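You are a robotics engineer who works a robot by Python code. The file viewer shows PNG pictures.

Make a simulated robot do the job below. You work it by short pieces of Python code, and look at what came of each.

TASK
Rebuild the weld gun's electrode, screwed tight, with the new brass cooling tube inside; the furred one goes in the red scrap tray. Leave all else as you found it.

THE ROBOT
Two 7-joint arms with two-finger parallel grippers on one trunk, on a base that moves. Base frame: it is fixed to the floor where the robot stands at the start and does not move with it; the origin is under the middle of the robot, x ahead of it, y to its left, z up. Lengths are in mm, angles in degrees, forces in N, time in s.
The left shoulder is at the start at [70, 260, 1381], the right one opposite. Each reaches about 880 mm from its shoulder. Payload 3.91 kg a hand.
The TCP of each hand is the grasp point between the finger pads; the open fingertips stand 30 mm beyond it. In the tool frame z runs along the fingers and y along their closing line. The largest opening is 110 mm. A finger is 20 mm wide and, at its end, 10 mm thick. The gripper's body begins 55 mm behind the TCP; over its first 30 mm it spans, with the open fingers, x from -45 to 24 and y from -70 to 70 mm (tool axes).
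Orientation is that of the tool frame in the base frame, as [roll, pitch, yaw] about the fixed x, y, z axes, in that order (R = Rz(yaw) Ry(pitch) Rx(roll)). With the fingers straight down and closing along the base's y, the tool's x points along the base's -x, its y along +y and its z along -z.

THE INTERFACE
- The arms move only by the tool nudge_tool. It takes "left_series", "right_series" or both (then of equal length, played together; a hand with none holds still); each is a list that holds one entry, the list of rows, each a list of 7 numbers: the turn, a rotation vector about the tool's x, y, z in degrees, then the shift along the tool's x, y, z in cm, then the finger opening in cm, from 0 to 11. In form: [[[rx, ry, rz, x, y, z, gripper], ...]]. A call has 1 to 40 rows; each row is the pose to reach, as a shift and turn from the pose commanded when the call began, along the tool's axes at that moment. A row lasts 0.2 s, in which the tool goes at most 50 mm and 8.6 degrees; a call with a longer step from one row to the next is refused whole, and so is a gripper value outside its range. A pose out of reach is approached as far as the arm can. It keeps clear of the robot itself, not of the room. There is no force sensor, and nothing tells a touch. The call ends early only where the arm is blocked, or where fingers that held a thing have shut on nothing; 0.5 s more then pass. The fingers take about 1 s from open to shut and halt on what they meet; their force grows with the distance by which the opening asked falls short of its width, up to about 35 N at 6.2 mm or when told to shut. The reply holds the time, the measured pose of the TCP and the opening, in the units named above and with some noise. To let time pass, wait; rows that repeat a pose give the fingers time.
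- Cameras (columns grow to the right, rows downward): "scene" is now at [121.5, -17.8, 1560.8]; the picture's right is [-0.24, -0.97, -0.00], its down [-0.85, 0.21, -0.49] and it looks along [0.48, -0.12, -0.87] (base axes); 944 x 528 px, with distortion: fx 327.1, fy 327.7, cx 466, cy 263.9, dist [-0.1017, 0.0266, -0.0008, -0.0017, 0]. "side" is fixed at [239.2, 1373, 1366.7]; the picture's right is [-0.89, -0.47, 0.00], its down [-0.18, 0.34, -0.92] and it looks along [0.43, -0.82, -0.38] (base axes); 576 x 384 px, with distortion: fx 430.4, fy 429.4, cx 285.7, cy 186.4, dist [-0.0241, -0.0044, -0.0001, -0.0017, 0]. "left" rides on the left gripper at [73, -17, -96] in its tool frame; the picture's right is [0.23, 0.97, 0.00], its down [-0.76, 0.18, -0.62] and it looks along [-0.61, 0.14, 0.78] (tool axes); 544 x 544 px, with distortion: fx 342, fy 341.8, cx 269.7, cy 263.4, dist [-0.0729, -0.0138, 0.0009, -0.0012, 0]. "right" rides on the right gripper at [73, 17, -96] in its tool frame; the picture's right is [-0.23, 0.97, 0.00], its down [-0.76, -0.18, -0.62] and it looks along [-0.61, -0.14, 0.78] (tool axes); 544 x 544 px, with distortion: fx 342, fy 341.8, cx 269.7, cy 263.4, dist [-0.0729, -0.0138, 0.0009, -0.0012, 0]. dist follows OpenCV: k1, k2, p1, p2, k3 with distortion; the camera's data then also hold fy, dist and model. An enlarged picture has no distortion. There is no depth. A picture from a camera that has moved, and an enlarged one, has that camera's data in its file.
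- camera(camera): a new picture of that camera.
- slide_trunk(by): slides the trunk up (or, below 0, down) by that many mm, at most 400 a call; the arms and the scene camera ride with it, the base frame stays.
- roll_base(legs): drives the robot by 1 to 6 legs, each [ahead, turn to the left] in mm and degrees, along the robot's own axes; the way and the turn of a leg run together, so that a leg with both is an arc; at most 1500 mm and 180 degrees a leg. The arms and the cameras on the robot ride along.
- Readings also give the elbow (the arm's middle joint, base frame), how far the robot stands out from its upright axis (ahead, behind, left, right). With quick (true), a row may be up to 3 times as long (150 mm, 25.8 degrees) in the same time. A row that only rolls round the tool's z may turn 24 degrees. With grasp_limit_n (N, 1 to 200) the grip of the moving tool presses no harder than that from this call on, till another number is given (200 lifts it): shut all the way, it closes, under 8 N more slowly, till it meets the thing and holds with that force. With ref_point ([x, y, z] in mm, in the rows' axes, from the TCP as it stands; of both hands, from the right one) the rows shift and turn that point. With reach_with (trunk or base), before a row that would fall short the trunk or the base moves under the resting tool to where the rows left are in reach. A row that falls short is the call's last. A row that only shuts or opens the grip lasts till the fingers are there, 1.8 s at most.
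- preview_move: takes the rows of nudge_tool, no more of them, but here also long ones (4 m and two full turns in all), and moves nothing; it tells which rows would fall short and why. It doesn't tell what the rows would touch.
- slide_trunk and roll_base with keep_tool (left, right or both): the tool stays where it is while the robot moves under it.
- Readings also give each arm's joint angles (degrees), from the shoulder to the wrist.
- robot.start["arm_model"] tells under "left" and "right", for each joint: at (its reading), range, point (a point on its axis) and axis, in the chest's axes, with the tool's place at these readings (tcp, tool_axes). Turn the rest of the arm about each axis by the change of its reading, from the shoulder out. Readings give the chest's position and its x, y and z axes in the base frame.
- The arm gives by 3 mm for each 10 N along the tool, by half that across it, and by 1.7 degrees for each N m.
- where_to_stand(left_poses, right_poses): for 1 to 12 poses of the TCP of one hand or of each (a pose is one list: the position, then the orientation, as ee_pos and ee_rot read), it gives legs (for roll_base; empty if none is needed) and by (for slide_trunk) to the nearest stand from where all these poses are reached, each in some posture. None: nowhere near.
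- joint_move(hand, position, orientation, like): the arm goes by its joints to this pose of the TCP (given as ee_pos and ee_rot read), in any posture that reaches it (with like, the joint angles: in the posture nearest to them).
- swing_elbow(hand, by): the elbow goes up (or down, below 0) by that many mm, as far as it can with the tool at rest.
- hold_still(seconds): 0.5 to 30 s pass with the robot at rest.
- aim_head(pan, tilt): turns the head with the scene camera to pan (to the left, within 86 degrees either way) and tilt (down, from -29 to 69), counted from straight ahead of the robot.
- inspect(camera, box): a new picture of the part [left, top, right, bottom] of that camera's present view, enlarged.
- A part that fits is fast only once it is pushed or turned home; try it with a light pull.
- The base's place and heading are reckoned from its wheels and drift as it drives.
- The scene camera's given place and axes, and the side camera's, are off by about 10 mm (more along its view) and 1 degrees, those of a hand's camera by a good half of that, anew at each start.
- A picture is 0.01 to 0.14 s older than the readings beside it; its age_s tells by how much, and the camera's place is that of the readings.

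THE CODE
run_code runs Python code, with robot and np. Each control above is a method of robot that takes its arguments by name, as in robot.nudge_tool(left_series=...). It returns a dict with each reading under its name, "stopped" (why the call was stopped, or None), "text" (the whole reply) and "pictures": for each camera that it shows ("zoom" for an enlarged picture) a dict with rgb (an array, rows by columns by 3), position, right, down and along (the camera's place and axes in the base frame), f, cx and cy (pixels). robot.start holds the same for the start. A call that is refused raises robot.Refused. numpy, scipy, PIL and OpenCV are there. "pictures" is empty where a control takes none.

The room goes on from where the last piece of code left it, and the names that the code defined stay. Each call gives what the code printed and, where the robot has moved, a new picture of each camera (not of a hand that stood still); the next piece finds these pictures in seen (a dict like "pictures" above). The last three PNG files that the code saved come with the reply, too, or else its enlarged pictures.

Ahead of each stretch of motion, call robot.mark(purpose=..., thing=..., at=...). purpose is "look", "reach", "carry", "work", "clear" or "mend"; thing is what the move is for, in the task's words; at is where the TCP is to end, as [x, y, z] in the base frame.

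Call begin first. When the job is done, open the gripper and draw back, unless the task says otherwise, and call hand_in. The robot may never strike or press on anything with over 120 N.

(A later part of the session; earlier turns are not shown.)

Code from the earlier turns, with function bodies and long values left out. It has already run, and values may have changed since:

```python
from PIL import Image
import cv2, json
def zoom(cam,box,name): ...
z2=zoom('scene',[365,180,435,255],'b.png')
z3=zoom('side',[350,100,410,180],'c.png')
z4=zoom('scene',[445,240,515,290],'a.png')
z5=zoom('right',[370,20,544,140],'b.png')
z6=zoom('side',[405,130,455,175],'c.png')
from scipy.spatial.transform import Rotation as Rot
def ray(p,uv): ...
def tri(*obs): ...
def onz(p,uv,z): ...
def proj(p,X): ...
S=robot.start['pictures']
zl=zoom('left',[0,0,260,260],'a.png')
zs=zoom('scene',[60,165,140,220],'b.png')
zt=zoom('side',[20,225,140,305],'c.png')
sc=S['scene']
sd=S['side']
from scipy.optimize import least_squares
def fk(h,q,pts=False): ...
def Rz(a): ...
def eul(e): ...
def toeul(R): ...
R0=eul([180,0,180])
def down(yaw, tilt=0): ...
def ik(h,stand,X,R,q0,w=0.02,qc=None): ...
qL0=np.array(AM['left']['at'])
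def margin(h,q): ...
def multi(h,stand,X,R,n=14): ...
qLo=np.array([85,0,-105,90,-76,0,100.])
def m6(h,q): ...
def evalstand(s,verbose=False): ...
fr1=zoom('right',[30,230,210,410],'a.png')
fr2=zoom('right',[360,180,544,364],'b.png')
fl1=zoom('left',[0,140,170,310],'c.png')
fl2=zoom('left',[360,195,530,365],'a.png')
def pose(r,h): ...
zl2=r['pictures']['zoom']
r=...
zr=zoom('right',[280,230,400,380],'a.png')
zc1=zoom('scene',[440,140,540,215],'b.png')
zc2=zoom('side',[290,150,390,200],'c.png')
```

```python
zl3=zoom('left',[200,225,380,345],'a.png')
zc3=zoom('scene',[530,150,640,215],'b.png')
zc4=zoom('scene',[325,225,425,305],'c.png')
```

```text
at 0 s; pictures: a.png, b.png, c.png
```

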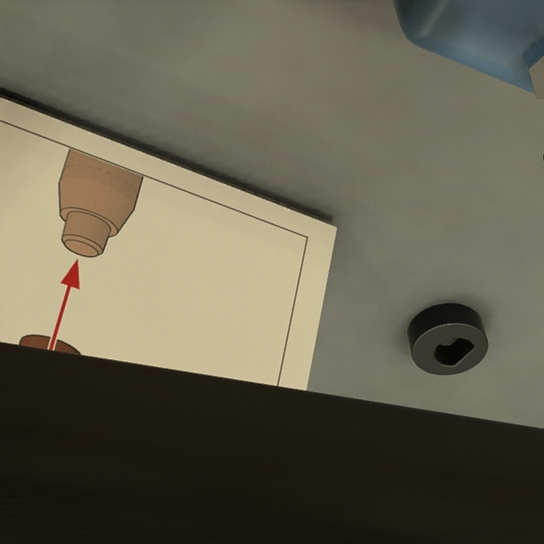

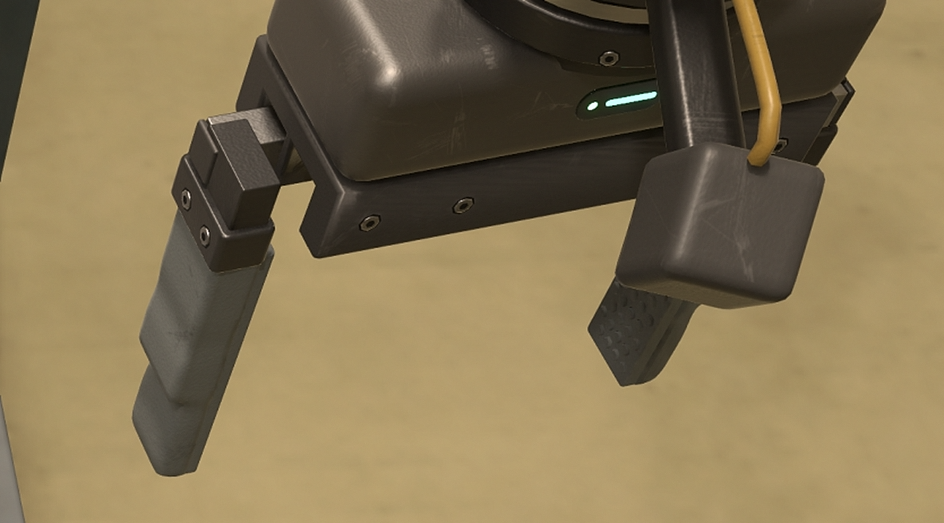

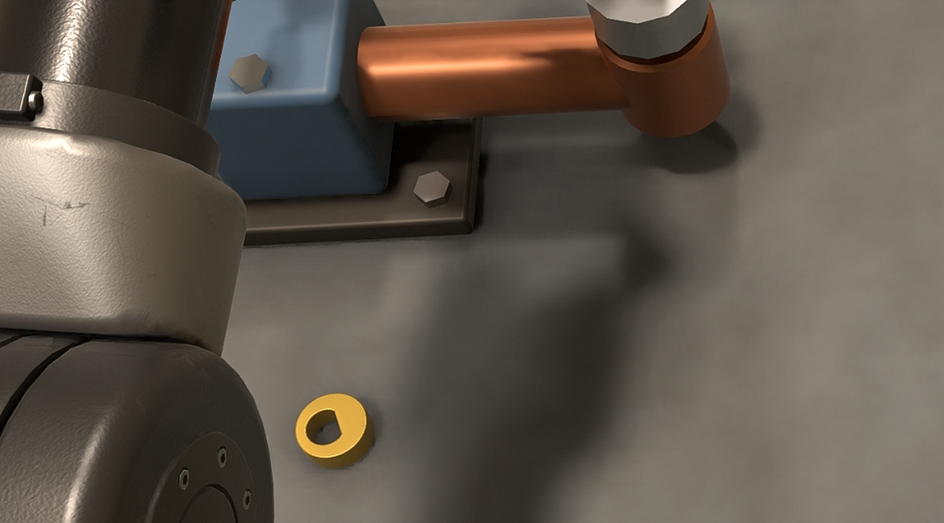

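```python
CAMS=['scene','side','left','right']
CAL={c:np.zeros(6) for c in CAMS}
def cal(c,p,v=None):
    v=CAL[c] if v is None else v
    A=np.array([p['right'],p['down'],p['along']],float).T
    B=A@cv2.Rodrigues(np.radians(v[:3]))[0]
    q=dict(p);q['position']=np.array(p['position'])+A@v[3:];q['right'],q['down'],q['along']=B.T
    return q
OBS=[]  # cam,pic,uv,name,sigma
def ob(c,p,d,s=1.5):
    for n,uv in d.items(): OBS.append((c,{k:v for k,v in p.items() if k!='rgb'},np.array(uv,float),n,s))
ob('scene',z4,dict(tube=(353,156),hole=(596,296),hFL=(251,231),hFR=(681,208),hNR=(702,376),hNL=(260,401),bR=(738,319),bL=(204,348)))
ob('right',z5,dict(tube=(453,337),hole=(165,305),hFL=(363,362),hFR=(91,375),hNR=(117,236),hNL=(417,220),bR=(57,303)))
ob('side',z6,dict(tube=(282,85),hole=(310,211),hFL=(189,250),hFR=(281,190),hNR=(381,209),hNL=(294,271),bL=(224,303)))
ob('scene',zc4,dict(blueN=(248,73),pNR=(432,187),gold=(332,426)))
ob('left',zl2,dict(blueN=(336,314),pNR=(155,155)))
ob('side',zc2,dict(blueN=(459,99),pNR=(506,201),black=(85,200),cardBL=(186,187),cardBLi=(194,173),blueF=(381,81)))
ob('left',zl3,dict(black=(450,349),cardBL=(337,227),cardBLi=(307,237)))
ob('scene',z2,dict(cardBLi=(149,166)))
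ob('side',sd,dict(gold=(402,188)),0.8)
ob('right',zr,dict(cardBR=(303,83),cardBRi=(330,100),cardO=(394,254),cardb1=(524,210)))
ob('scene',zc1,dict(cardBR=(559,445),cardBRi=(538,429),cardO=(500,290),cardb1=(380,331)))
ob('scene',sc,dict(wTL=(71,111),wTR=(244,100),wBL=(140,227),wBR=(277,218),eTL=(330,87)),1.0)
ob('side',sd,dict(wTL=(119,130),wTR=(252,99),wBL=(176,258),wBR=(294,196),eTL=(288,88)),1.0)
ob('scene',zs,dict(tNL=(205,358),tNR=(618,350),tFL=(370,140)),6)
ob('side',zt,dict(tNL=(183,262),tNR=(463,131),tFL=(80,182)),6)
def toolpose_from_cam(h,p):
    A=np.array([p['right'],p['down'],p['along']],float).T
    R=A@CAMT[h][1].T
    return np.array(p['position'])-R@CAMT[h][0],R
CAMT={}
for h,s in (('left',-1),('right',1)):
    al=np.array([-0.6069,-0.142*s,0.782]);al/=np.linalg.norm(al);ri=np.cross([0,0,-1],al);ri/=np.linalg.norm(ri)
    CAMT[h]=(np.array([72.8,17*s,-95.7]),np.array([ri,np.cross(al,ri),al]).T)
    print(CAMT[h][1].T,toolpose_from_cam(h,S[h])[0],toeul(toolpose_from_cam(h,S[h])[1]))
FOBS=[] # cam,pic,uv,(X,R),(sx,y)
def fob(c,p,XR,items,s=3):
    for sx,y,uv in items: FOBS.append((c,{k:v for k,v in p.items() if k!='rgb'},np.array(uv,float),XR,sx,y,s))
PR=toolpose_from_cam('right',S['right']);PL=toolpose_from_cam('left',S['left'])
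fob('right',fr1,PR,[(1,-55,(340,47)),(-1,-55,(391,139))]);fob('right',fr2,PR,[(1,55,(105,57)),(-1,55,(104,167))])
fob('left',fl1,PL,[(1,-55,(438,75)),(-1,-55,(440,205))]);fob('left',fl2,PL,[(1,55,(113,71)),(-1,55,(60,175))])
fob('scene',zc3,PR,[(1,-55,(621,387)),(-1,-55,(586,329)),(1,55,(197,471))],4)
fob('side',z3,PL,[(1,-55,(259,171)),(-1,-55,(243,166))],8)
PTS={}
def BA(verbose=True):
    global PAD
    names=sorted({o[3] for o in OBS if sum(x[3]==o[3] for x in OBS)>1})
    for n in names:
        if n not in PTS: PTS[n]=tri(*[(cal(o[0],o[1]),o[2]) for o in OBS if o[3]==n])[0]
    ob_=[o for o in OBS if o[3] in names]
    x0=np.r_[np.concatenate([CAL[c] for c in CAMS]),9.5,30,np.concatenate([PTS[n] for n in names])]
    pri=np.r_[[.7,.7,.7,7,7,12]*2,[.45,.45,.45,4,4,6]*2]
    def f(x):
        C={c:x[6*i:6*i+6] for i,c in enumerate(CAMS)};P={n:x[26+3*i:29+3*i] for i,n in enumerate(names)}
        r=[(proj(cal(c,p,C[c]),P[n])-uv)/s for c,p,uv,n,s in ob_]
        r+=[(proj(cal(c,p,C[c]),XR[0]+XR[1]@np.array([sx*x[24],y,x[25]]))-uv)/s for c,p,uv,XR,sx,y,s in FOBS]
        hz=np.array([P[n][2] for n in('hole','hFL','hFR','hNR','hNL')])
        r+=[x[:24]/pri,[(x[24]-9.5)/1,(x[25]-30)/.7],(hz-hz.mean())/.2,[(P['cardBLi'][2]-P['cardBRi'][2])/.3,(P['wTL'][2]-P['wTR'][2])/1,(P['wBL'][2]-P['wBR'][2])/1,(P['wBL'][2]-P['cardBR'][2])/1]]
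        return np.concatenate(r)
    s=least_squares(f,x0,loss='soft_l1',f_scale=2,x_scale='jac');x=s.x
    for i,c in enumerate(CAMS): CAL[c]=x[6*i:6*i+6].copy();print(c,CAL[c])
    PAD=x[24:26];print('pad',PAD)
    for i,n in enumerate(names): PTS[n]=x[26+3*i:29+3*i].copy()
    if verbose:
        for n in names: print(n,PTS[n],[(o[0],round(float(np.linalg.norm(s.fun[2*i:2*i+2])*o[4]),1)) for i,o in enumerate(ob_) if o[3]==n])
    k=2*len(ob_);print([(o[0],(s.fun[k+2*i:k+2*i+2]*o[6]).round(1).tolist()) for i,o in enumerate(FOBS)])
BA()
print('nut top',tri((cal('left',zl),(320,188)),(cal('scene',z2),(476,286)),(cal('side',z3),(307,203))))
print('cap top',tri((cal('scene',z2),(417,75)),(cal('side',z3),(320,52))))
```

```text
[[ 0.23  0.97  0.  ]
 [-0.76  0.18 -0.62]
 [-0.61  0.14  0.78]] [ 626.8   87.5 1010.7] [179.98  -0.   179.97]
[[-0.23  0.97  0.  ]
 [-0.76 -0.18 -0.62]
 [-0.61 -0.14  0.78]] [ 457.88 -313.91 1126.  ] [-179.94   -0.01  179.99]
scene [-0.44 -0.03 -0.17 -1.47 -1.09 -7.  ]
side [-0.24 -0.18  0.01 -2.71 -1.95  7.91]
left [-0.46  0.05 -0.17  0.38  3.46  1.8 ]
right [ 0.17 -0.01 -0.42  1.56 -8.66  0.33]
pad [ 9.64 29.96]
bL [477.8  -74.81 864.67] [('scene', 0.3), ('side', 0.4)]
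bR [ 455.75 -197.13  864.84] [('scene', 0.1), ('right', 0.1)]
black [789.11 210.51 866.79] [('side', 0.3), ('left', 0.2)]
blueN [594.56 167.36 943.39] [('scene', 0.8), ('left', 0.4), ('side', 0.5)]
cardBL [749.85 157.95 862.59] [('side', 2.1), ('left', 1.1)]
cardBLi [750.54 147.95 868.68] [('side', 0.4), ('left', 0.2), ('scene', 0.1)]
cardBR [ 657.21 -253.2   862.63] [('right', 0.2), ('scene', 0.3)]
cardBRi [ 662.29 -245.16  868.68] [('right', 0.1), ('scene', 0.1)]
cardO [ 695.11 -234.87  916.63] [('right', 0.1), ('scene', 0.1)]
cardb1 [ 697.35 -187.52  903.28] [('right', 0.1), ('scene', 0.1)]
eTL [ 894.15  123.83 1123.27] [('scene', 0.3), ('side', 0.4)]
gold [487.98 168.04 868.42] [('scene', 0.3), ('side', 0.6)]
hFL [497.16 -90.78 879.65] [('scene', 0.1), ('right', 0.6), ('side', 0.9)]
hFR [ 479.48 -188.93  879.66] [('scene', 0.5), ('right', 0.6), ('side', 1.4)]
hNL [454.08 -82.85 879.68] [('scene', 0.2), ('right', 0.4), ('side', 0.5)]
hNR [ 436.6  -181.15  879.66] [('scene', 0.2), ('right', 0.5), ('side', 0.3)]
hole [ 462.   -163.53  879.67] [('scene', 0.1), ('right', 0.8), ('side', 1.3)]
pNR [577.31 122.11 873.88] [('scene', 0.2), ('left', 0.3), ('side', 0.3)]
tFL [1042.88  948.14  886.91] [('scene', 1.4), ('side', 2.1)]
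tNL [952.2  965.3  886.87] [('scene', 2.7), ('side', 3.9)]
tNR [927.74 842.87 886.42] [('scene', 1.1), ('side', 1.8)]
tube [ 471.98 -108.2   948.16] [('scene', 0.5), ('right', 0.3), ('side', 0.6)]
wBL [832.57 768.84 862.75] [('scene', 0.5), ('side', 0.8)]
wBR [755.1  361.15 863.26] [('scene', 1.5), ('side', 1.2)]
wTL [ 982.74  739.98 1122.19] [('scene', 0.3), ('side', 0.1)]
wTR [ 905.17  326.39 1122.34] [('scene', 0.1), ('side', 0.3)]
[('right', [-1.2, -0.4]), ('right', [1.0, 0.6]), ('right', [0.3, 0.1]), ('right', [0.2, -0.8]), ('left', [0.3, 1.5]), ('left', [0.3, -0.9]), ('left', [1.3, 0.1]), ('left', [-2.2, -0.6]), ('scene', [-1.3, -0.3]), ('scene', [-0.3, -0.5]), ('scene', [2.0, -0.5]), ('side', [12.4, -2.1]), ('side', [1.0, -0.7])]
nut top (array([591.09,  25.13, 958.28]), [2.3, 1.15, 1.46])
cap top (array([ 592.99,   23.89, 1061.46]), [0.49, 0.49])
at 0 s; pictures: none, as the robot has not moved
```

```python
def fitcirc(P):
    P=np.array(P)[:,:2];A=np.c_[2*P,np.ones(len(P))];s=np.linalg.lstsq(A,(P**2).sum(1),rcond=None)[0];r=np.sqrt(s[2]+s[:2]@s[:2])
    return s[:2],r,np.linalg.norm(P-s[:2],axis=1)-r
vl=[(214,162),(231,109),(277,83),(336,93),(386,134),(414,193),(415,251),(391,291),(351,307)]
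vs=[(411,290),(416,264),(510,237),(534,254),(541,281),(532,308),(507,330),(475,337),(444,332),(420,316)]
for z in (955,957,959,961):
    print(z,fitcirc([onz(cal('left',zl),v,z) for v in vl])[:2],fitcirc([onz(cal('scene',z2),v,z) for v in vs])[:2])
def onaxis(p,uv,xy):
    o,d=ray(p,uv);t=(np.array(xy)-o[:2])@d[:2]/(d[:2]@d[:2]);X=o+t*d;n=np.array([-d[1],d[0]])/np.linalg.norm(d[:2]);return round(X[2],1),round((X[:2]-xy)@n,2)
E=np.array([592.5,24])
for n,uv in dict(top=(320,52),capL=(307,70),capR=(333,72),capbot=(332,88),cone=(333,100),shL=(299,150),shR=(328,150),nutTR=(339,206),nutTL=(275,203),nutBR=(337,232),bodyTR=(337,246)).items(): print(n,onaxis(cal('side',z3),uv,E))
def rows_to(X0,Ra,way):
    return [[list(np.r_[Rot.from_matrix(Ra.T@R).as_rotvec(degrees=True),Ra.T@(np.array(X)-X0)/10,g/10].astype(float)) for X,R,g in way]]
XL,RL=pose(robot.start,'left');XR_,RR=pose(robot.start,'right')
r=robot.preview_move(left_series=rows_to(XL,RL,[([627,110,1030],down(0),110),([610,200,1050],down(-20),80),([560,280,1060],down(-50),40)]));print(r['text'])
r=robot.preview_move(left_series=rows_to(XL,RL,[([627,110,1030],down(0),110),([610,200,1100],down(-20),80),([520,280,1130],down(-50),40)]));print(r['text'])
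r=robot.preview_move(right_series=rows_to(XR_,RR,[([592,24,1110],down(0),60),([592,24,1018],down(0),50)]));print(r['text'])
```

```text
955 (array([593.24,  23.99]), np.float64(22.16568850022397)) (array([596.  ,  24.72]), np.float64(21.996474172248114))
957 (array([592.77,  24.62]), np.float64(21.874330744104828)) (array([594.44,  24.59]), np.float64(21.924641532740303))
959 (array([592.3 ,  25.25]), np.float64(21.58297298799365)) (array([592.88,  24.46]), np.float64(21.852808893247854))
961 (array([591.83,  25.87]), np.float64(21.29161523186752)) (array([591.33,  24.32]), np.float64(21.78097625374419))
top (np.float64(1061.9), np.float64(0.8))
capL (np.float64(1049.4), np.float64(8.18))
capR (np.float64(1048.9), np.float64(-8.79))
capbot (np.float64(1038.1), np.float64(-9.11))
cone (np.float64(1030.0), np.float64(-10.48))
shL (np.float64(994.5), np.float64(8.81))
shR (np.float64(995.7), np.float64(-10.27))
nutTR (np.float64(957.2), np.float64(-21.01))
nutTL (np.float64(956.4), np.float64(21.73))
nutBR (np.float64(938.7), np.float64(-21.35))
bodyTR (np.float64(928.7), np.float64(-22.26))
left hand would fall short: row 2, 3 (row 2: the arm would meet the robot's body; short by 89.0 mm and 19.0 degrees; another posture of the arm reaches the last pose; with reach_with the robot looks for a place from which the rows are in reach)
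left hand would fall short: row 2, 3 (row 2: the arm would meet the robot's body; short by 111.0 mm and 19.0 degrees; another posture of the arm reaches the last pose; with reach_with the robot looks for a place from which the rows are in reach)
right hand would fall short: row 1, 2 (row 1: the arm would meet the other arm; short by 34.0 mm and 0.0 degrees; the last pose is in reach with the trunk moved by -250.0 mm; with reach_with the robot looks for a place from which the rows are in reach)
at 0 s; pictures: scene, side
```

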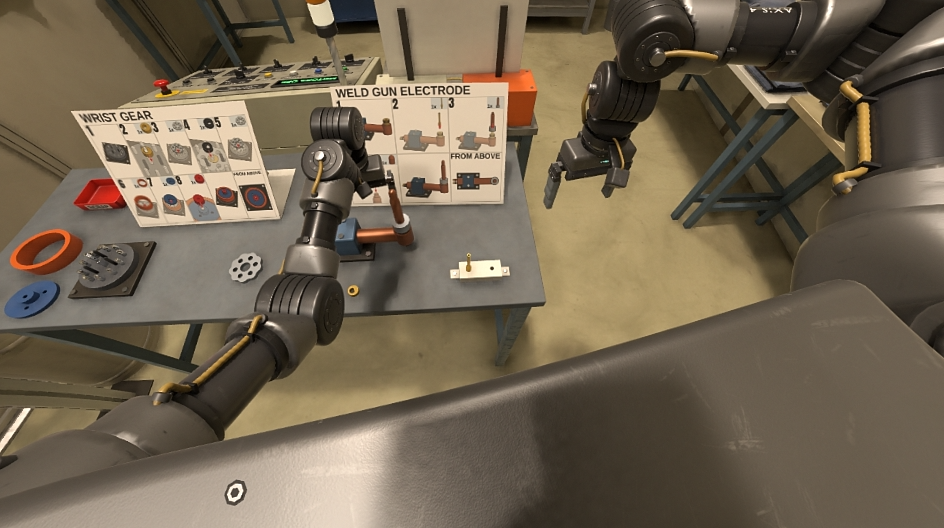

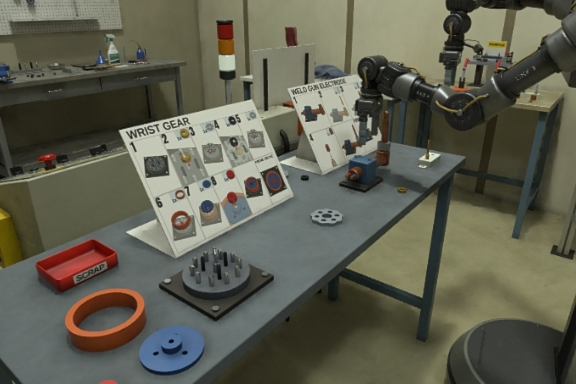

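```python
E=np.array([592.6,24.8])
print(r.keys())
for way in ([([635,100,1060],down(0,8),110),([650,140,1150],down(0,25),80)],
            [([635,100,1060],down(0,0),110),([640,140,1150],down(0,0),80)],
            [([640,120,1030],down(0,5),110),([650,200,1070],down(-10,15),80),([640,300,1100],down(-20,25),80)],
            [([635,100,1060],down(0,8),110),([650,180,1130],down(0,25),80),([640,300,1150],down(0,35),80)]):
    print(robot.preview_move(left_series=rows_to(XL,RL,way))['text'])
st=(-1.3,1.1,0,1380.7)
for X,R in (([540,270,1110],down(-60)),([592,25,1000],down(-60))):
  for q,P in multi('left',st,X,R,25): print('  ',q.round(0),round(margin('left',q)),P[3].round(0),P[4].round(0))
  print()
qg,e,P=ik('left',st,[540,270,1110],down(-60),qLo,w=.002)
for s in np.linspace(0,1,11):
    X,R,P=fk('left',qL0+(qg-qL0)*s,True);print((X+[0,0,1380.7]).round(0),R[:,2],(P[3]+[0,0,1380.7]).round(0))
```

```text
dict_keys(['stopped', 'text', 'right hand would fall short', 'pictures'])
every row is in reach
left hand would fall short: row 1, 2 (row 1: joint 6 at its end (1 is at the shoulder); short by 9.0 mm and 0.0 degrees; another posture of the arm reaches the last pose; with reach_with the robot looks for a place from which the rows are in reach)
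left hand would fall short: row 2, 3 (row 2: the arm would meet the robot's body; short by 31.0 mm and 5.0 degrees; another posture of the arm reaches the last pose; with reach_with the robot looks for a place from which the rows are in reach)
left hand would fall short: row 3 (row 3: the arm would meet the robot's body; short by 90.0 mm and 8.0 degrees; another posture of the arm reaches the last pose; with reach_with the robot looks for a place from which the rows are in reach)
   [117. -22. 142. 101.  45.  17. 135.] 1 [ 399.  138. 1521.] [ 518.  276. 1374.]
   [ 104.   33. -116.   98.  -71.    9.   94.] 13 [ 395.  443. 1448.] [ 529.  265. 1376.]

   [  86.   -7. -113.   53.  -69.   10.   92.] 15 [ 439.  190. 1342.] [ 580.   19. 1266.]
   [  40.  -14.  -27.   67.   22. -110.  -51.] 5 [ 323.  155. 1120.] [ 520.   36. 1164.]

[ 626.   89. 1011.] [ 0. -0. -1.] [ 338.  178. 1125.]
[ 699.   82. 1088.] [ 0.39  0.09 -0.91] [ 367.  201. 1153.]
[ 744.   55. 1167.] [ 0.69  0.07 -0.72] [ 392.  224. 1184.]
[ 758.   16. 1228.] [ 0.85 -0.06 -0.52] [ 412.  248. 1217.]
[ 750.  -21. 1259.] [ 0.89 -0.23 -0.39] [ 427.  273. 1252.]
[ 729.  -43. 1256.] [ 0.83 -0.39 -0.39] [ 436.  299. 1289.]
[ 702.  -35. 1226.] [ 0.73 -0.48 -0.49] [ 440.  326. 1326.]
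[ 673.    6. 1183.] [ 0.59 -0.46 -0.66] [ 437.  353. 1362.]
[ 640.   78. 1142.] [ 0.43 -0.35 -0.84] [ 429.  381. 1397.]
[ 597.  171. 1116.] [ 0.23 -0.17 -0.96] [ 415.  409. 1430.]
[ 541.  269. 1110.] [ 0. -0. -1.] [ 396.  437. 1460.]
at 0 s; pictures: scene, side
```

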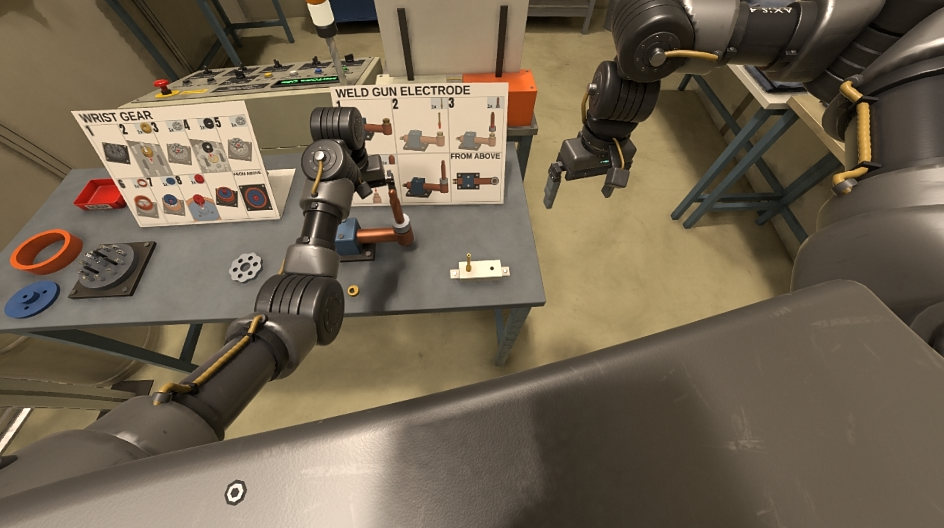

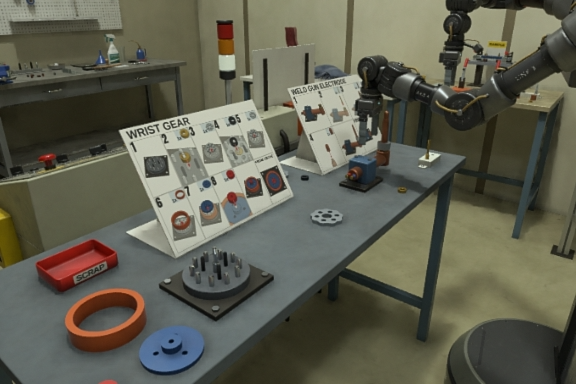

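```python
from scipy.interpolate import PchipInterpolator
from scipy.spatial.transform import RotationSpline, Slerp
CMD={'left':[PL[0].copy(),R0.copy(),110.],'right':[PR[0].copy(),R0.copy(),110.]}
LAST=robot.start
def show(r):
    global LAST
    LAST=r
    print('stopped:',r['stopped'])
    print('\n'.join(l for l in r['text'].split('\n') if not l.startswith(('chest axes','stands out','trunk travel','head pan')))[:1500])
def path(h,way,v=40,w=7.5,wz=22,n=None,smooth=True):
    X0,Ra,g0=CMD[h];P=np.array([X0]+[np.array(x[0],float) for x in way]);Rs=[Ra]+[x[1] for x in way];G=[g0]+[x[2] for x in way]
    T=[0]
    for i in range(len(way)):
        rv=Rot.from_matrix(Rs[i].T@Rs[i+1]).as_rotvec(degrees=True);vv=way[i][3] if len(way[i])>3 else v
        T.append(T[-1]+max(np.linalg.norm(P[i+1]-P[i])/vv,np.linalg.norm(rv)/w,0.3))
    T=np.array(T);sl=Slerp(T,Rot.from_matrix(np.array(Rs)));N=n or int(np.ceil(T[-1]))
    while True:
        ts=np.linspace(0,T[-1],N+1);ts[-1]=T[-1]
        Ps=PchipInterpolator(T,P)(ts) if smooth and len(T)>2 else np.array([np.interp(ts,T,P[:,k]) for k in range(3)]).T
        if np.linalg.norm(np.diff(Ps,axis=0),axis=1).max()<49 or n: break
        N+=1
    return [(Ps[i],sl(ts[i]).as_matrix(),float(np.interp(ts[i],T,G))) for i in range(1,N+1)]
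def play(preview=False,quiet=False,opt={},**hp):
    kw={h+'_series':rows_to(CMD[h][0],CMD[h][1],p) for h,p in hp.items()}
    if preview: print(robot.preview_move(**kw)['text']);return
    r=robot.nudge_tool(**kw,**opt)
    for h,p in hp.items(): CMD[h]=[np.array(p[-1][0],float),p[-1][1].copy(),p[-1][2]]
    global LAST
    LAST=r
    if not quiet or r['stopped']: show(r)
    for h in hp:
        X,R=pose(r,h);print(h,'err',(X-CMD[h][0]).round(1),Rot.from_matrix(R@CMD[h][1].T).as_rotvec(degrees=True).round(2),'w',r[h+'_width'],'j7',r[h+'_joint angles'][6])
    return r
pl=path('left',[([636,101,1060],down(0,8),100),([645,135,1150],down(0,25),40)])
play(preview=True,left=pl)
q1,e,P=ik('left',st,[645,135,1150],down(0,25),qL0,w=.02);print(q1,e)
qg,e,P=ik('left',st,[540,280,1150],down(-60),qLo,w=.002);print(qg,e)
for s in np.linspace(0,1,7):
    X,R,P=fk('left',q1+(qg-q1)*s,True);print((X+[0,0,1380.7]).round(0),R[:,2])
robot.mark(purpose='clear',thing='electrode',at=[540,280,1150])
r=play(left=pl)
```

```text
every row is in reach
[  42.33   -4.14  -17.67   94.38    3.74 -112.18   14.6 ] 0.00734766915445929
[ 111.05   33.18 -119.72   99.5   -69.63   14.39   94.31] 0.0008090138937158703
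[ 646.  134. 1150.] [ 0.42 -0.   -0.91]
[ 705.   70. 1270.] [ 0.84 -0.   -0.54]
[ 701.  -15. 1331.] [ 0.93 -0.27 -0.25]
[ 670.  -59. 1302.] [ 0.8  -0.53 -0.29]
[ 641.  -14. 1222.] [ 0.59 -0.55 -0.59]
[ 607.  117. 1159.] [ 0.34 -0.3  -0.89]
[ 541.  279. 1150.] [ 0. -0. -1.]
stopped: stopped in row 2 (left hand): the arm was blocked (arm near the robot's body); the commanded pose is now the measured one
t: 0.7
left_ee_pos: [626.4, 86.6, 1011.1]
left_ee_rot: [180.0, -0.1, 179.9]
left_width: 85.9
left_joint angles: [41.8, -11.5, -13.6, 66.6, 2.2, -109.8, 15.6]
left_elbow: [337.9, 180.4, 1123.0]
right_ee_pos: [457.8, -313.2, 1125.1]
right_ee_rot: [-180.0, 0.0, 179.9]
right_width: 109.9
right_joint angles: [98.6, 47.4, -100.5, 118.2, -83.6, 3.2, 160.5]
right_elbow: [346.3, -518.1, 1415.2]
left joints allow a turn about the tool's z of: [0.0, -220.0]
robot x, y, heading: [-2.3, 2.4, -0.1]
chest position: [-1.1, 0.9, 1380.7]
stopped in row 2 (left hand): the arm was blocked (arm near the robot's body); the commanded pose is now the measured one
left err [ -18.6  -48.4 -138.9] [ 0.02 25.1  -0.1 ] w 85.9 j7 15.6
at 1 s; pictures: scene, left, side
```

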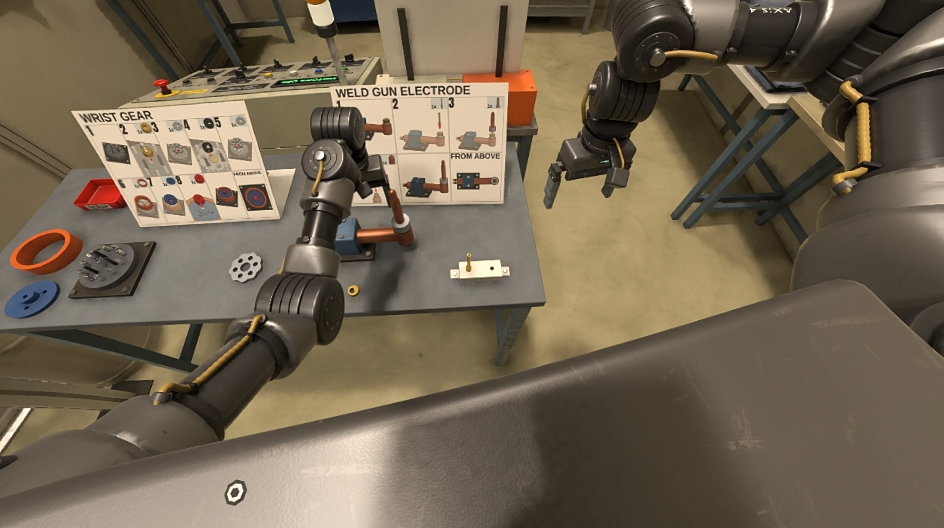

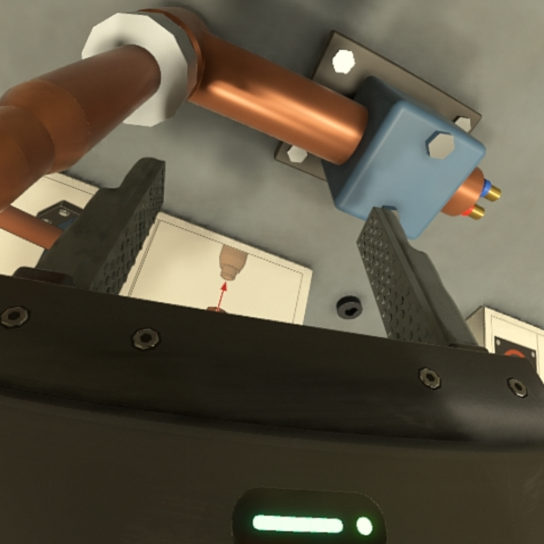

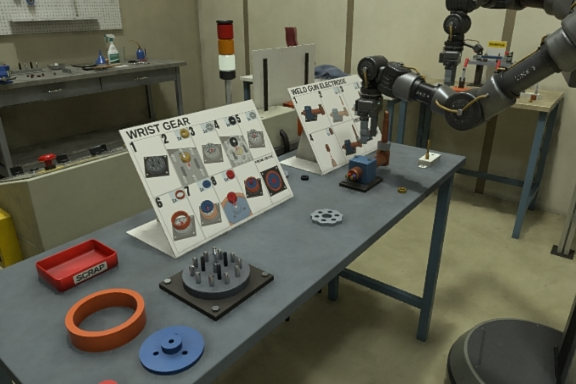

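```python
def sync(h,r=None):
    p=robot.camera(camera=h)['pictures'][h];X,R=toolpose_from_cam(h,p);CMD[h][0]=X;CMD[h][1]=Rot.from_matrix(R).as_matrix();print('sync',h,X,toeul(R))
robot.mark(purpose='clear',thing='electrode',at=[627,87,1011])
r=robot.swing_elbow(hand='left',by=70);show(r)
sync('left');CMD['left'][2]=r['left_width']
pl=path('left',[([636,105,1060],down(0,8),75),([640,200,1150],down(-15,25),40)])
play(preview=True,left=pl)
```

```text
stopped: None
t: 2.7
left_ee_pos: [626.3, 88.1, 1010.5]
left_ee_rot: [179.9, 0.0, 180.0]
left_width: 85.9
left_joint angles: [54.5, -14.4, 16.6, 40.0, -83.5, -112.0, 84.7]
left_elbow: [386.5, 174.2, 1188.7]
right_ee_pos: [457.7, -313.0, 1125.3]
right_ee_rot: [-180.0, 0.0, 179.9]
right_width: 109.9
right_joint angles: [98.6, 47.5, -100.5, 118.2, -83.6, 3.2, 160.5]
right_elbow: [346.3, -518.1, 1415.2]
robot x, y, heading: [-2.3, 2.4, -0.1]
chest position: [-1.3, 1.2, 1380.6]
sync left [ 627.61   87.09 1011.19] [-179.99   -0.    179.93]
left hand would fall short: row 3, 4, 5 (row 3: the arm would meet the robot's body; short by 36.0 mm and 6.0 degrees; another posture of the arm reaches the last pose; with reach_with the robot looks for a place from which the rows are in reach)
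at 3 s; pictures: scene, side
```

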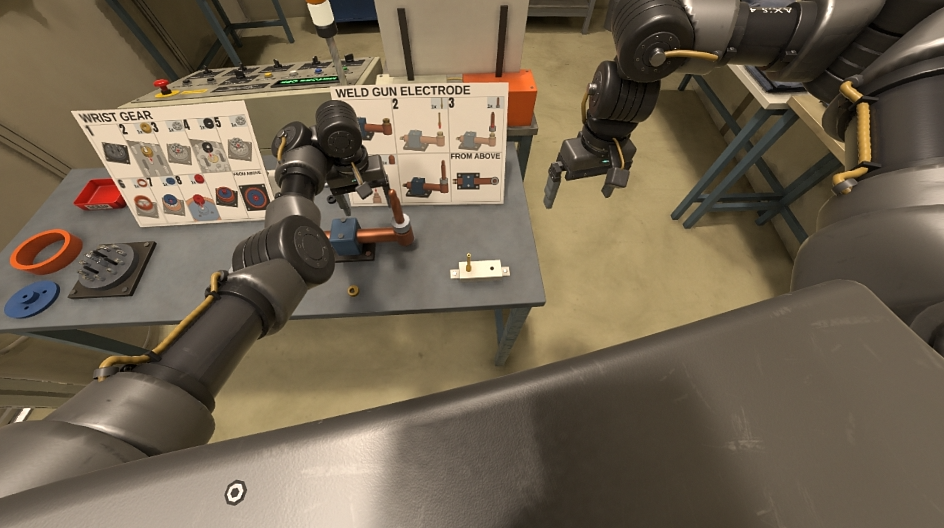

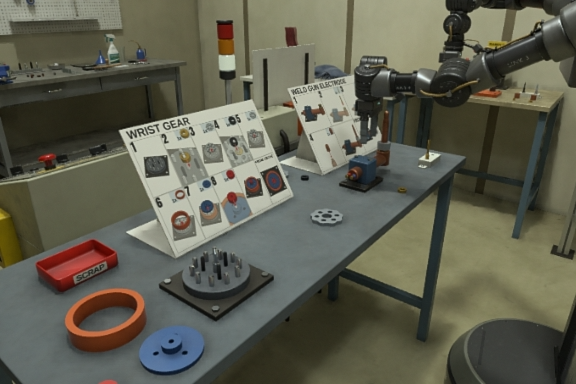

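```python
qn=np.array(LAST['left_joint angles']);C0=np.array([-1.3,1.1,1380.7])
def handpts(w):
    P=[[x,s*(w/2+y),z] for x in(-10,10) for s in(-1,1) for y in(0,15) for z in(30,10,-10,-30,-50)]
    P+=[[x,y,z] for x in(-45,-10,24) for y in np.linspace(-70,70,9) for z in(-55,-85,-120)]
    P+=[[73+x,y,-96+z] for x in(-15,20) for y in(-35,0,35) for z in(-25,10)]
    return np.array(P,float)
def dE(P):
    return np.hypot(np.maximum(np.linalg.norm(P[:,:2]-E,axis=1)-10,0),np.maximum(P[:,2]-1062,0)).min()
def jsim(h,qa,qb,w,n=13):
    Xa=fk(h,qa)[0];Xb=fk(h,qb)[0]
    for s in np.r_[0,.02,.04,np.linspace(.08,1,n)]:
        X,R,P=fk(h,qa+(qb-qa)*s,True);u=np.clip((X-Xa)@(Xb-Xa)/((Xb-Xa)@(Xb-Xa)),0,1);H=(R@handpts(w).T).T+X+C0
        print(round(s,2),(X+C0).round(0),R[:,2],'dev',round(np.linalg.norm(X-Xa-u*(Xb-Xa))),'dE',round(dE(H)),'zmin',round(H[:,2].min()))
for X,yw in (([560,270,1120],-60),([600,270,1100],-45)):
    qg,e,P=ik('left',st,X,down(yw),qLo,w=.002);print(qg,e);jsim('left',qn,qg,86)
for way in ([([636,105,1060],down(0,8),75),([645,135,1150],down(0,25),40)],[([640,130,1020],down(0,0),75),([650,200,1040],down(0,0),40)],[([640,130,1030],down(0,5),75),([660,180,1070],down(0,15),40)]):
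    play(preview=True,left=path('left',way))
```

```text
[ 105.02   30.78 -116.77   92.86  -70.48   11.93   91.09] 0.0007772145696333745
0.0 [ 626.   90. 1011.] [ 0.  0. -1.] dev 0 dE 4 zmin 981
0.02 [ 639.   93. 1024.] [ 0.05  0.   -1.  ] dev 18 dE 18 zmin 993
0.04 [ 651.   95. 1037.] [ 0.1  0.  -1. ] dev 35 dE 33 zmin 1006
0.08 [ 673.   98. 1064.] [ 0.19  0.01 -0.98] dev 68 dE 60 zmin 1032
0.16 [ 707.   99. 1115.] [ 0.35 -0.   -0.93] dev 127 dE 104 zmin 1082
0.23 [ 731.   95. 1162.] [ 0.49 -0.02 -0.87] dev 178 dE 134 zmin 1128
0.31 [ 744.   87. 1202.] [ 0.59 -0.05 -0.81] dev 217 dE 159 zmin 1166
0.39 [ 748.   77. 1230.] [ 0.65 -0.1  -0.75] dev 244 dE 177 zmin 1192
0.46 [ 745.   70. 1245.] [ 0.67 -0.14 -0.73] dev 256 dE 188 zmin 1204
0.54 [ 736.   68. 1247.] [ 0.66 -0.17 -0.73] dev 252 dE 183 zmin 1202
0.62 [ 721.   76. 1236.] [ 0.62 -0.19 -0.76] dev 234 dE 160 zmin 1189
0.69 [ 702.   95. 1216.] [ 0.55 -0.18 -0.81] dev 202 dE 131 zmin 1167
0.77 [ 678.  125. 1190.] [ 0.46 -0.15 -0.88] dev 160 dE 112 zmin 1142
0.85 [ 647.  167. 1163.] [ 0.33 -0.1  -0.94] dev 110 dE 112 zmin 1119
0.92 [ 608.  217. 1139.] [ 0.18 -0.05 -0.98] dev 56 dE 151 zmin 1100
1.0 [ 560.  270. 1120.] [ 0. -0. -1.] dev 0 dE 209 zmin 1090
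[ 100.04   26.77 -114.61   79.15  -71.92   12.51   97.44] 0.0010412246312278737
0.0 [ 626.   90. 1011.] [ 0.  0. -1.] dev 0 dE 4 zmin 981
0.02 [ 637.   91. 1022.] [ 0.04  0.   -1.  ] dev 15 dE 16 zmin 992
0.04 [ 647.   92. 1033.] [ 0.09  0.   -1.  ] dev 29 dE 28 zmin 1002
0.08 [ 667.   94. 1055.] [ 0.17  0.   -0.99] dev 57 dE 52 zmin 1023
0.16 [ 697.   92. 1096.] [ 0.31 -0.01 -0.95] dev 106 dE 88 zmin 1064
0.23 [ 719.   88. 1133.] [ 0.42 -0.03 -0.91] dev 148 dE 113 zmin 1100
0.31 [ 733.   81. 1163.] [ 0.51 -0.06 -0.86] dev 181 dE 132 zmin 1130
0.39 [ 740.   75. 1185.] [ 0.56 -0.09 -0.82] dev 203 dE 145 zmin 1150
0.46 [ 740.   72. 1197.] [ 0.58 -0.12 -0.8 ] dev 213 dE 154 zmin 1159
0.54 [ 735.   74. 1198.] [ 0.58 -0.14 -0.8 ] dev 210 dE 151 zmin 1158
0.62 [ 726.   84. 1190.] [ 0.54 -0.15 -0.83] dev 195 dE 133 zmin 1148
0.69 [ 712.  103. 1174.] [ 0.48 -0.15 -0.86] dev 170 dE 112 zmin 1131
0.77 [ 693.  133. 1154.] [ 0.4  -0.12 -0.91] dev 135 dE 100 zmin 1112
0.85 [ 669.  172. 1134.] [ 0.29 -0.08 -0.95] dev 94 dE 106 zmin 1094
0.92 [ 638.  219. 1115.] [ 0.15 -0.04 -0.99] dev 48 dE 138 zmin 1079
1.0 [ 600.  270. 1100.] [ 0. -0. -1.] dev 0 dE 180 zmin 1070
every row is in reach
left hand would fall short: row 2, 3 (row 2: joint 5, 6 at its end (1 is at the shoulder); short by 30.0 mm and 0.0 degrees; another posture of the arm reaches the last pose; with reach_with the robot looks for a place from which the rows are in reach)
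every row is in reach
at 3 s; pictures: scene, side
```

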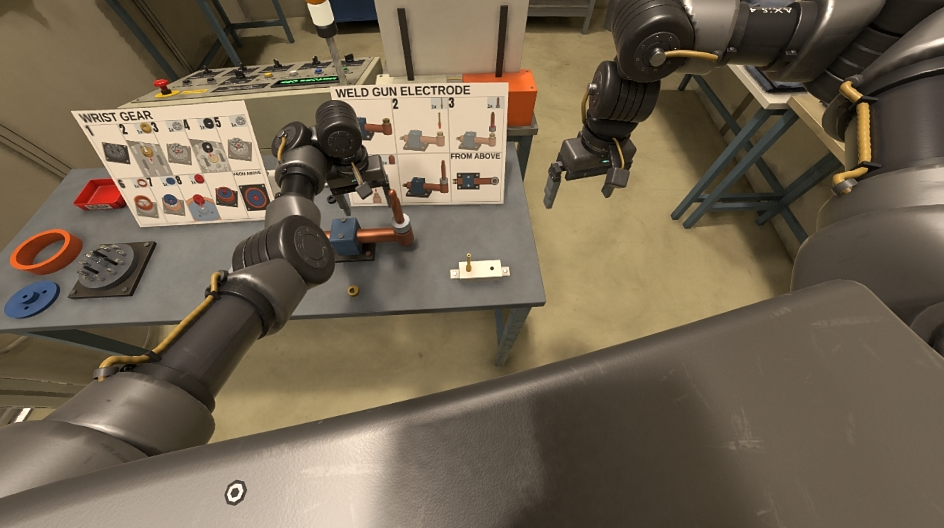

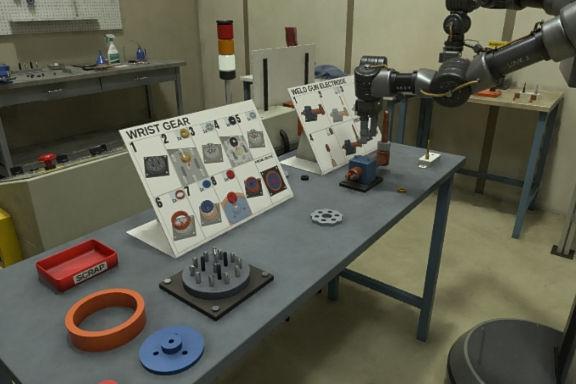

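```python
pl=path('left',[([662,97,1055],down(0,10),75),([695,115,1145],down(-5,25),40)])
pv=robot.preview_move(left_series=rows_to(CMD['left'][0],CMD['left'][1],pl))['text'];print(pv)
if 'every row' in pv:
    robot.mark(purpose='clear',thing='electrode',at=[695,115,1145])
    r=play(left=pl)
    qn=np.array(r['left_joint angles'])
    qg,e,P=ik('left',st,[580,275,1130],down(-60),qLo,w=.002);print(qg,e);jsim('left',qn,qg,40)
```

```text
every row is in reach
stopped: None
t: 4.0
left_ee_pos: [693.7, 116.4, 1145.4]
left_ee_rot: [-179.9, 25.0, 174.9]
left_width: 40.4
left_joint angles: [52.5, -14.9, 12.3, 72.0, -66.4, -108.2, 56.5]
left_elbow: [380.5, 170.7, 1181.5]
right_ee_pos: [457.4, -313.2, 1125.5]
right_ee_rot: [-180.0, 0.0, 179.9]
right_width: 109.9
right_joint angles: [98.6, 47.5, -100.5, 118.2, -83.7, 3.2, 160.5]
right_elbow: [346.3, -518.1, 1415.2]
left joints allow a turn about the tool's z of: [20.0, -220.0]
robot x, y, heading: [-2.3, 2.4, -0.1]
chest position: [-1.7, 1.0, 1380.3]
left err [-1.3  1.4  0.4] [-0.09  0.01 -0.14] w 40.4 j7 56.5
[ 105.96   29.09 -118.     87.24  -70.61   14.84   87.26] 0.0007310722798851072
0.0 [ 692.  117. 1145.] [ 0.42 -0.04 -0.91] dev 0 dE 117 zmin 1114
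0.02 [ 700.  112. 1161.] [ 0.47 -0.04 -0.88] dev 19 dE 130 zmin 1130
0.04 [ 707.  106. 1177.] [ 0.51 -0.05 -0.86] dev 37 dE 143 zmin 1145
0.08 [ 719.   93. 1206.] [ 0.59 -0.06 -0.8 ] dev 71 dE 162 zmin 1174
0.16 [ 732.   64. 1255.] [ 0.71 -0.11 -0.69] dev 128 dE 185 zmin 1223
0.23 [ 734.   35. 1290.] [ 0.77 -0.18 -0.61] dev 172 dE 202 zmin 1257
0.31 [ 729.    8. 1309.] [ 0.8  -0.26 -0.55] dev 200 dE 211 zmin 1273
0.39 [ 719.  -12. 1312.] [ 0.78 -0.32 -0.53] dev 213 dE 212 zmin 1274
0.46 [ 708.  -21. 1300.] [ 0.74 -0.37 -0.56] dev 208 dE 205 zmin 1261
0.54 [ 697.  -16. 1277.] [ 0.69 -0.38 -0.62] dev 188 dE 195 zmin 1236
0.62 [ 686.    4. 1247.] [ 0.61 -0.37 -0.7 ] dev 153 dE 165 zmin 1205
0.69 [ 673.   39. 1215.] [ 0.53 -0.31 -0.79] dev 107 dE 124 zmin 1172
0.77 [ 659.   87. 1184.] [ 0.42 -0.24 -0.88] dev 60 dE 100 zmin 1143
0.85 [ 639.  145. 1159.] [ 0.3  -0.15 -0.94] dev 32 dE 108 zmin 1120
0.92 [ 613.  210. 1141.] [ 0.16 -0.06 -0.99] dev 12 dE 156 zmin 1106
1.0 [ 580.  275. 1130.] [ 0. -0. -1.] dev 0 dE 213 zmin 1100
at 4 s; pictures: scene, left, side
```

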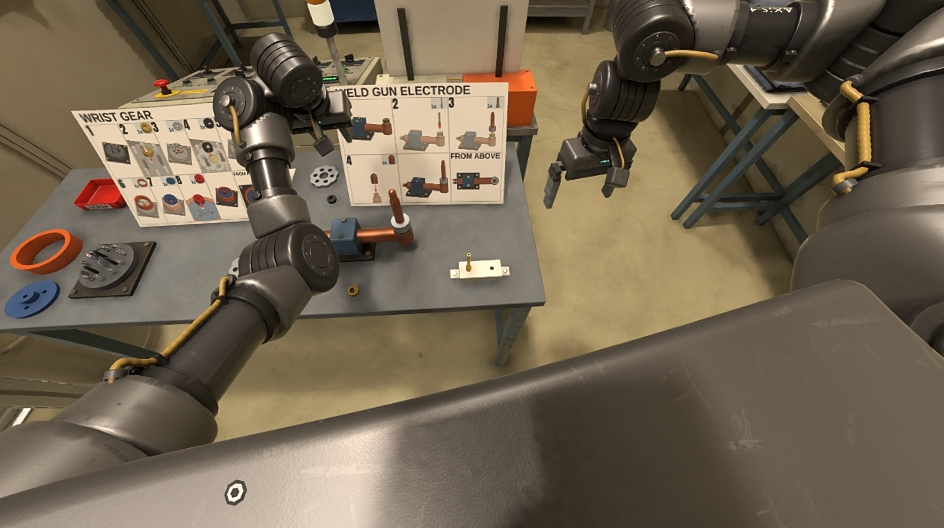

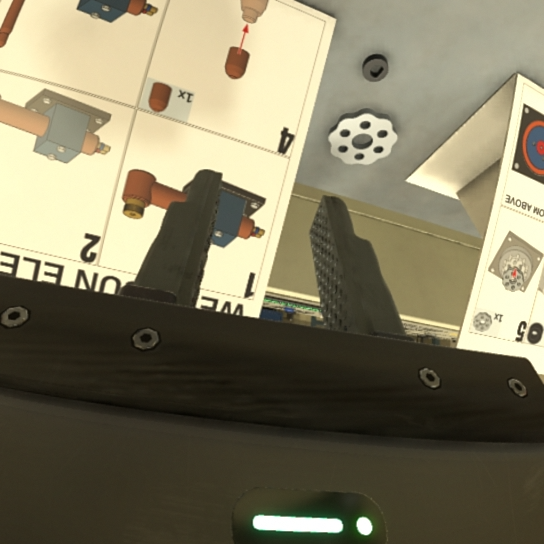

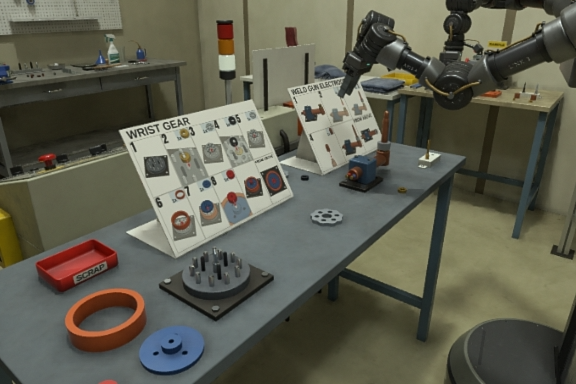

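```python
zl4=zoom('left',[200,0,420,180],'a.png')
zl5=zoom('left',[95,150,195,250],'b.png')
robot.mark(purpose='clear',thing='electrode',at=[590,285,1125])
qg,e,P=ik('left',st,[590,285,1125],down(-60),qLo,w=.002)
r=robot.joint_move(hand='left',position=[590,285,1125],orientation=toeul(down(-60)).tolist(),like=qg.tolist());show(r)
CMD['left']=[np.array([590,285,1125.]),down(-60),40.]
```

```text
stopped: None
t: 8.2
left_ee_pos: [590.6, 286.2, 1123.7]
left_ee_rot: [-179.8, -0.1, 119.9]
left_width: 40.4
left_joint angles: [106.0, 28.9, -120.3, 84.5, -69.1, 16.2, 84.8]
left_elbow: [403.5, 422.2, 1460.2]
right_ee_pos: [457.8, -313.2, 1125.3]
right_ee_rot: [-180.0, 0.0, 179.9]
right_width: 109.9
right_joint angles: [98.4, 47.5, -100.0, 118.2, -84.0, 3.2, 160.4]
right_elbow: [346.9, -519.4, 1417.2]
robot x, y, heading: [-2.3, 2.4, -0.1]
chest position: [-1.2, 1.0, 1380.3]
at 8 s; pictures: scene, left, side, a.png, b.png
```

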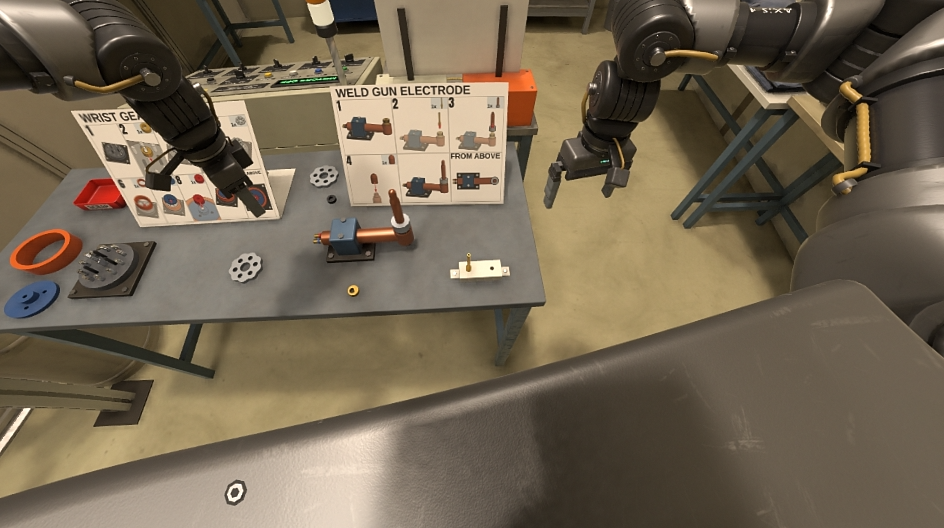

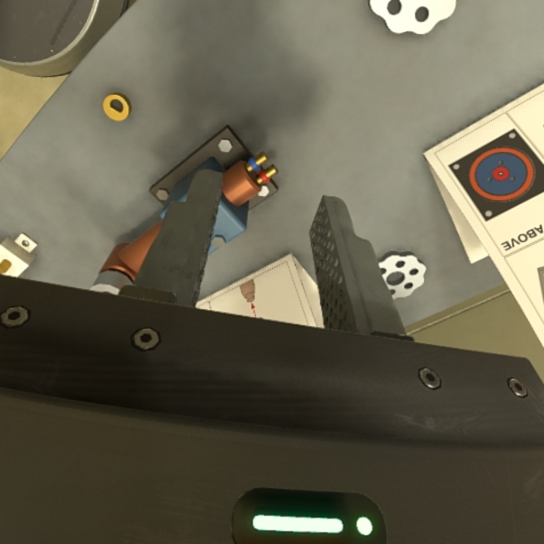

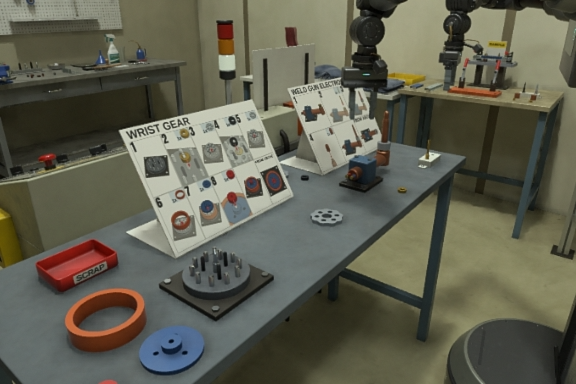

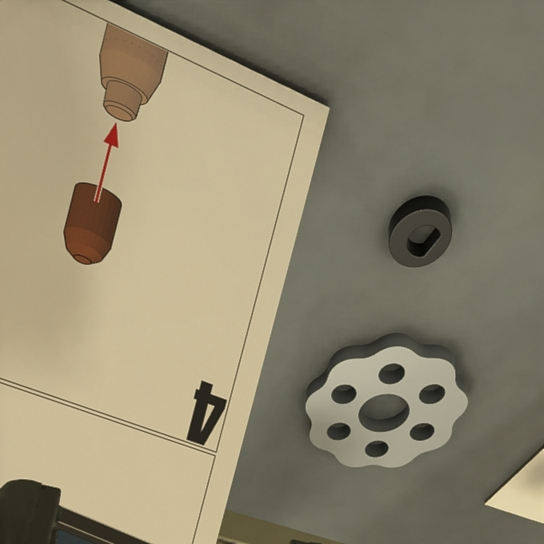

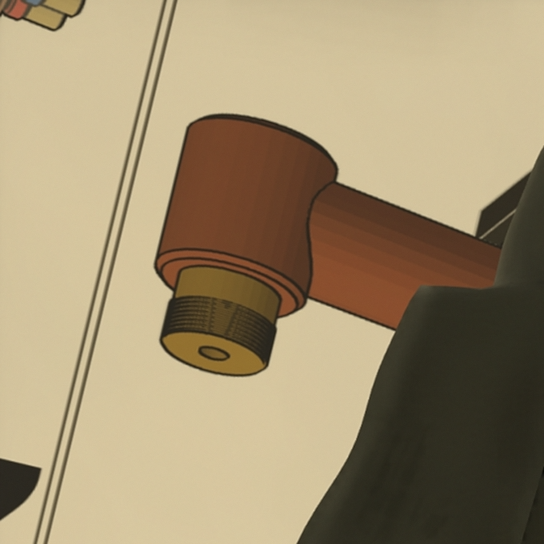

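```python
SB=[355,105,415,169];CB=[365,180,435,255]
ref_side=zoom('side',SB,'ref_side.png');ref_side2=zoom('side',[364,135,404,161],'ref_side2.png');ref_scene=zoom('scene',CB,'ref_scene.png')
zg=zoom('scene',[305,185,425,275],'a.png')
zl6=zoom('left',[90,85,310,305],'b.png')
pr=path('right',[([560,-70,1125],down(-3),60),([E[0],E[1],1105],down(-4),44)])
pv=robot.preview_move(right_series=rows_to(CMD['right'][0],CMD['right'][1],pr+[(np.r_[E,1014],down(-4),44)]))['text'];print(pv)
if 'every row' in pv:
    robot.mark(purpose='reach',thing='electrode shank',at=[E[0],E[1],1014])
    r=play(right=pr)
    zr1=zoom('right',[170,110,400,340],'c.png')
```

```text
every row is in reach
stopped: None
t: 11.5
left_ee_pos: [590.8, 285.9, 1124.0]
left_ee_rot: [-179.8, -0.1, 119.9]
left_width: 40.4
left_joint angles: [106.1, 28.9, -120.2, 84.4, -69.2, 16.3, 84.7]
left_elbow: [403.5, 420.2, 1460.0]
right_ee_pos: [591.5, 25.2, 1105.5]
right_ee_rot: [-180.0, -0.1, 176.2]
right_width: 43.7
right_joint angles: [98.8, -13.0, -116.5, 54.0, -71.3, 23.5, 162.7]
right_elbow: [429.5, -148.1, 1421.6]
right joints allow a turn about the tool's z of: [20.0, -360.0]
robot x, y, heading: [-2.3, 2.4, -0.1]
chest position: [0.4, -0.3, 1380.1]
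right err [-1.1  0.4  0.5] [0.01 0.1  0.2 ] w 43.7 j7 162.7
at 12 s; pictures: scene, right, side, a.png, b.png, c.png
```

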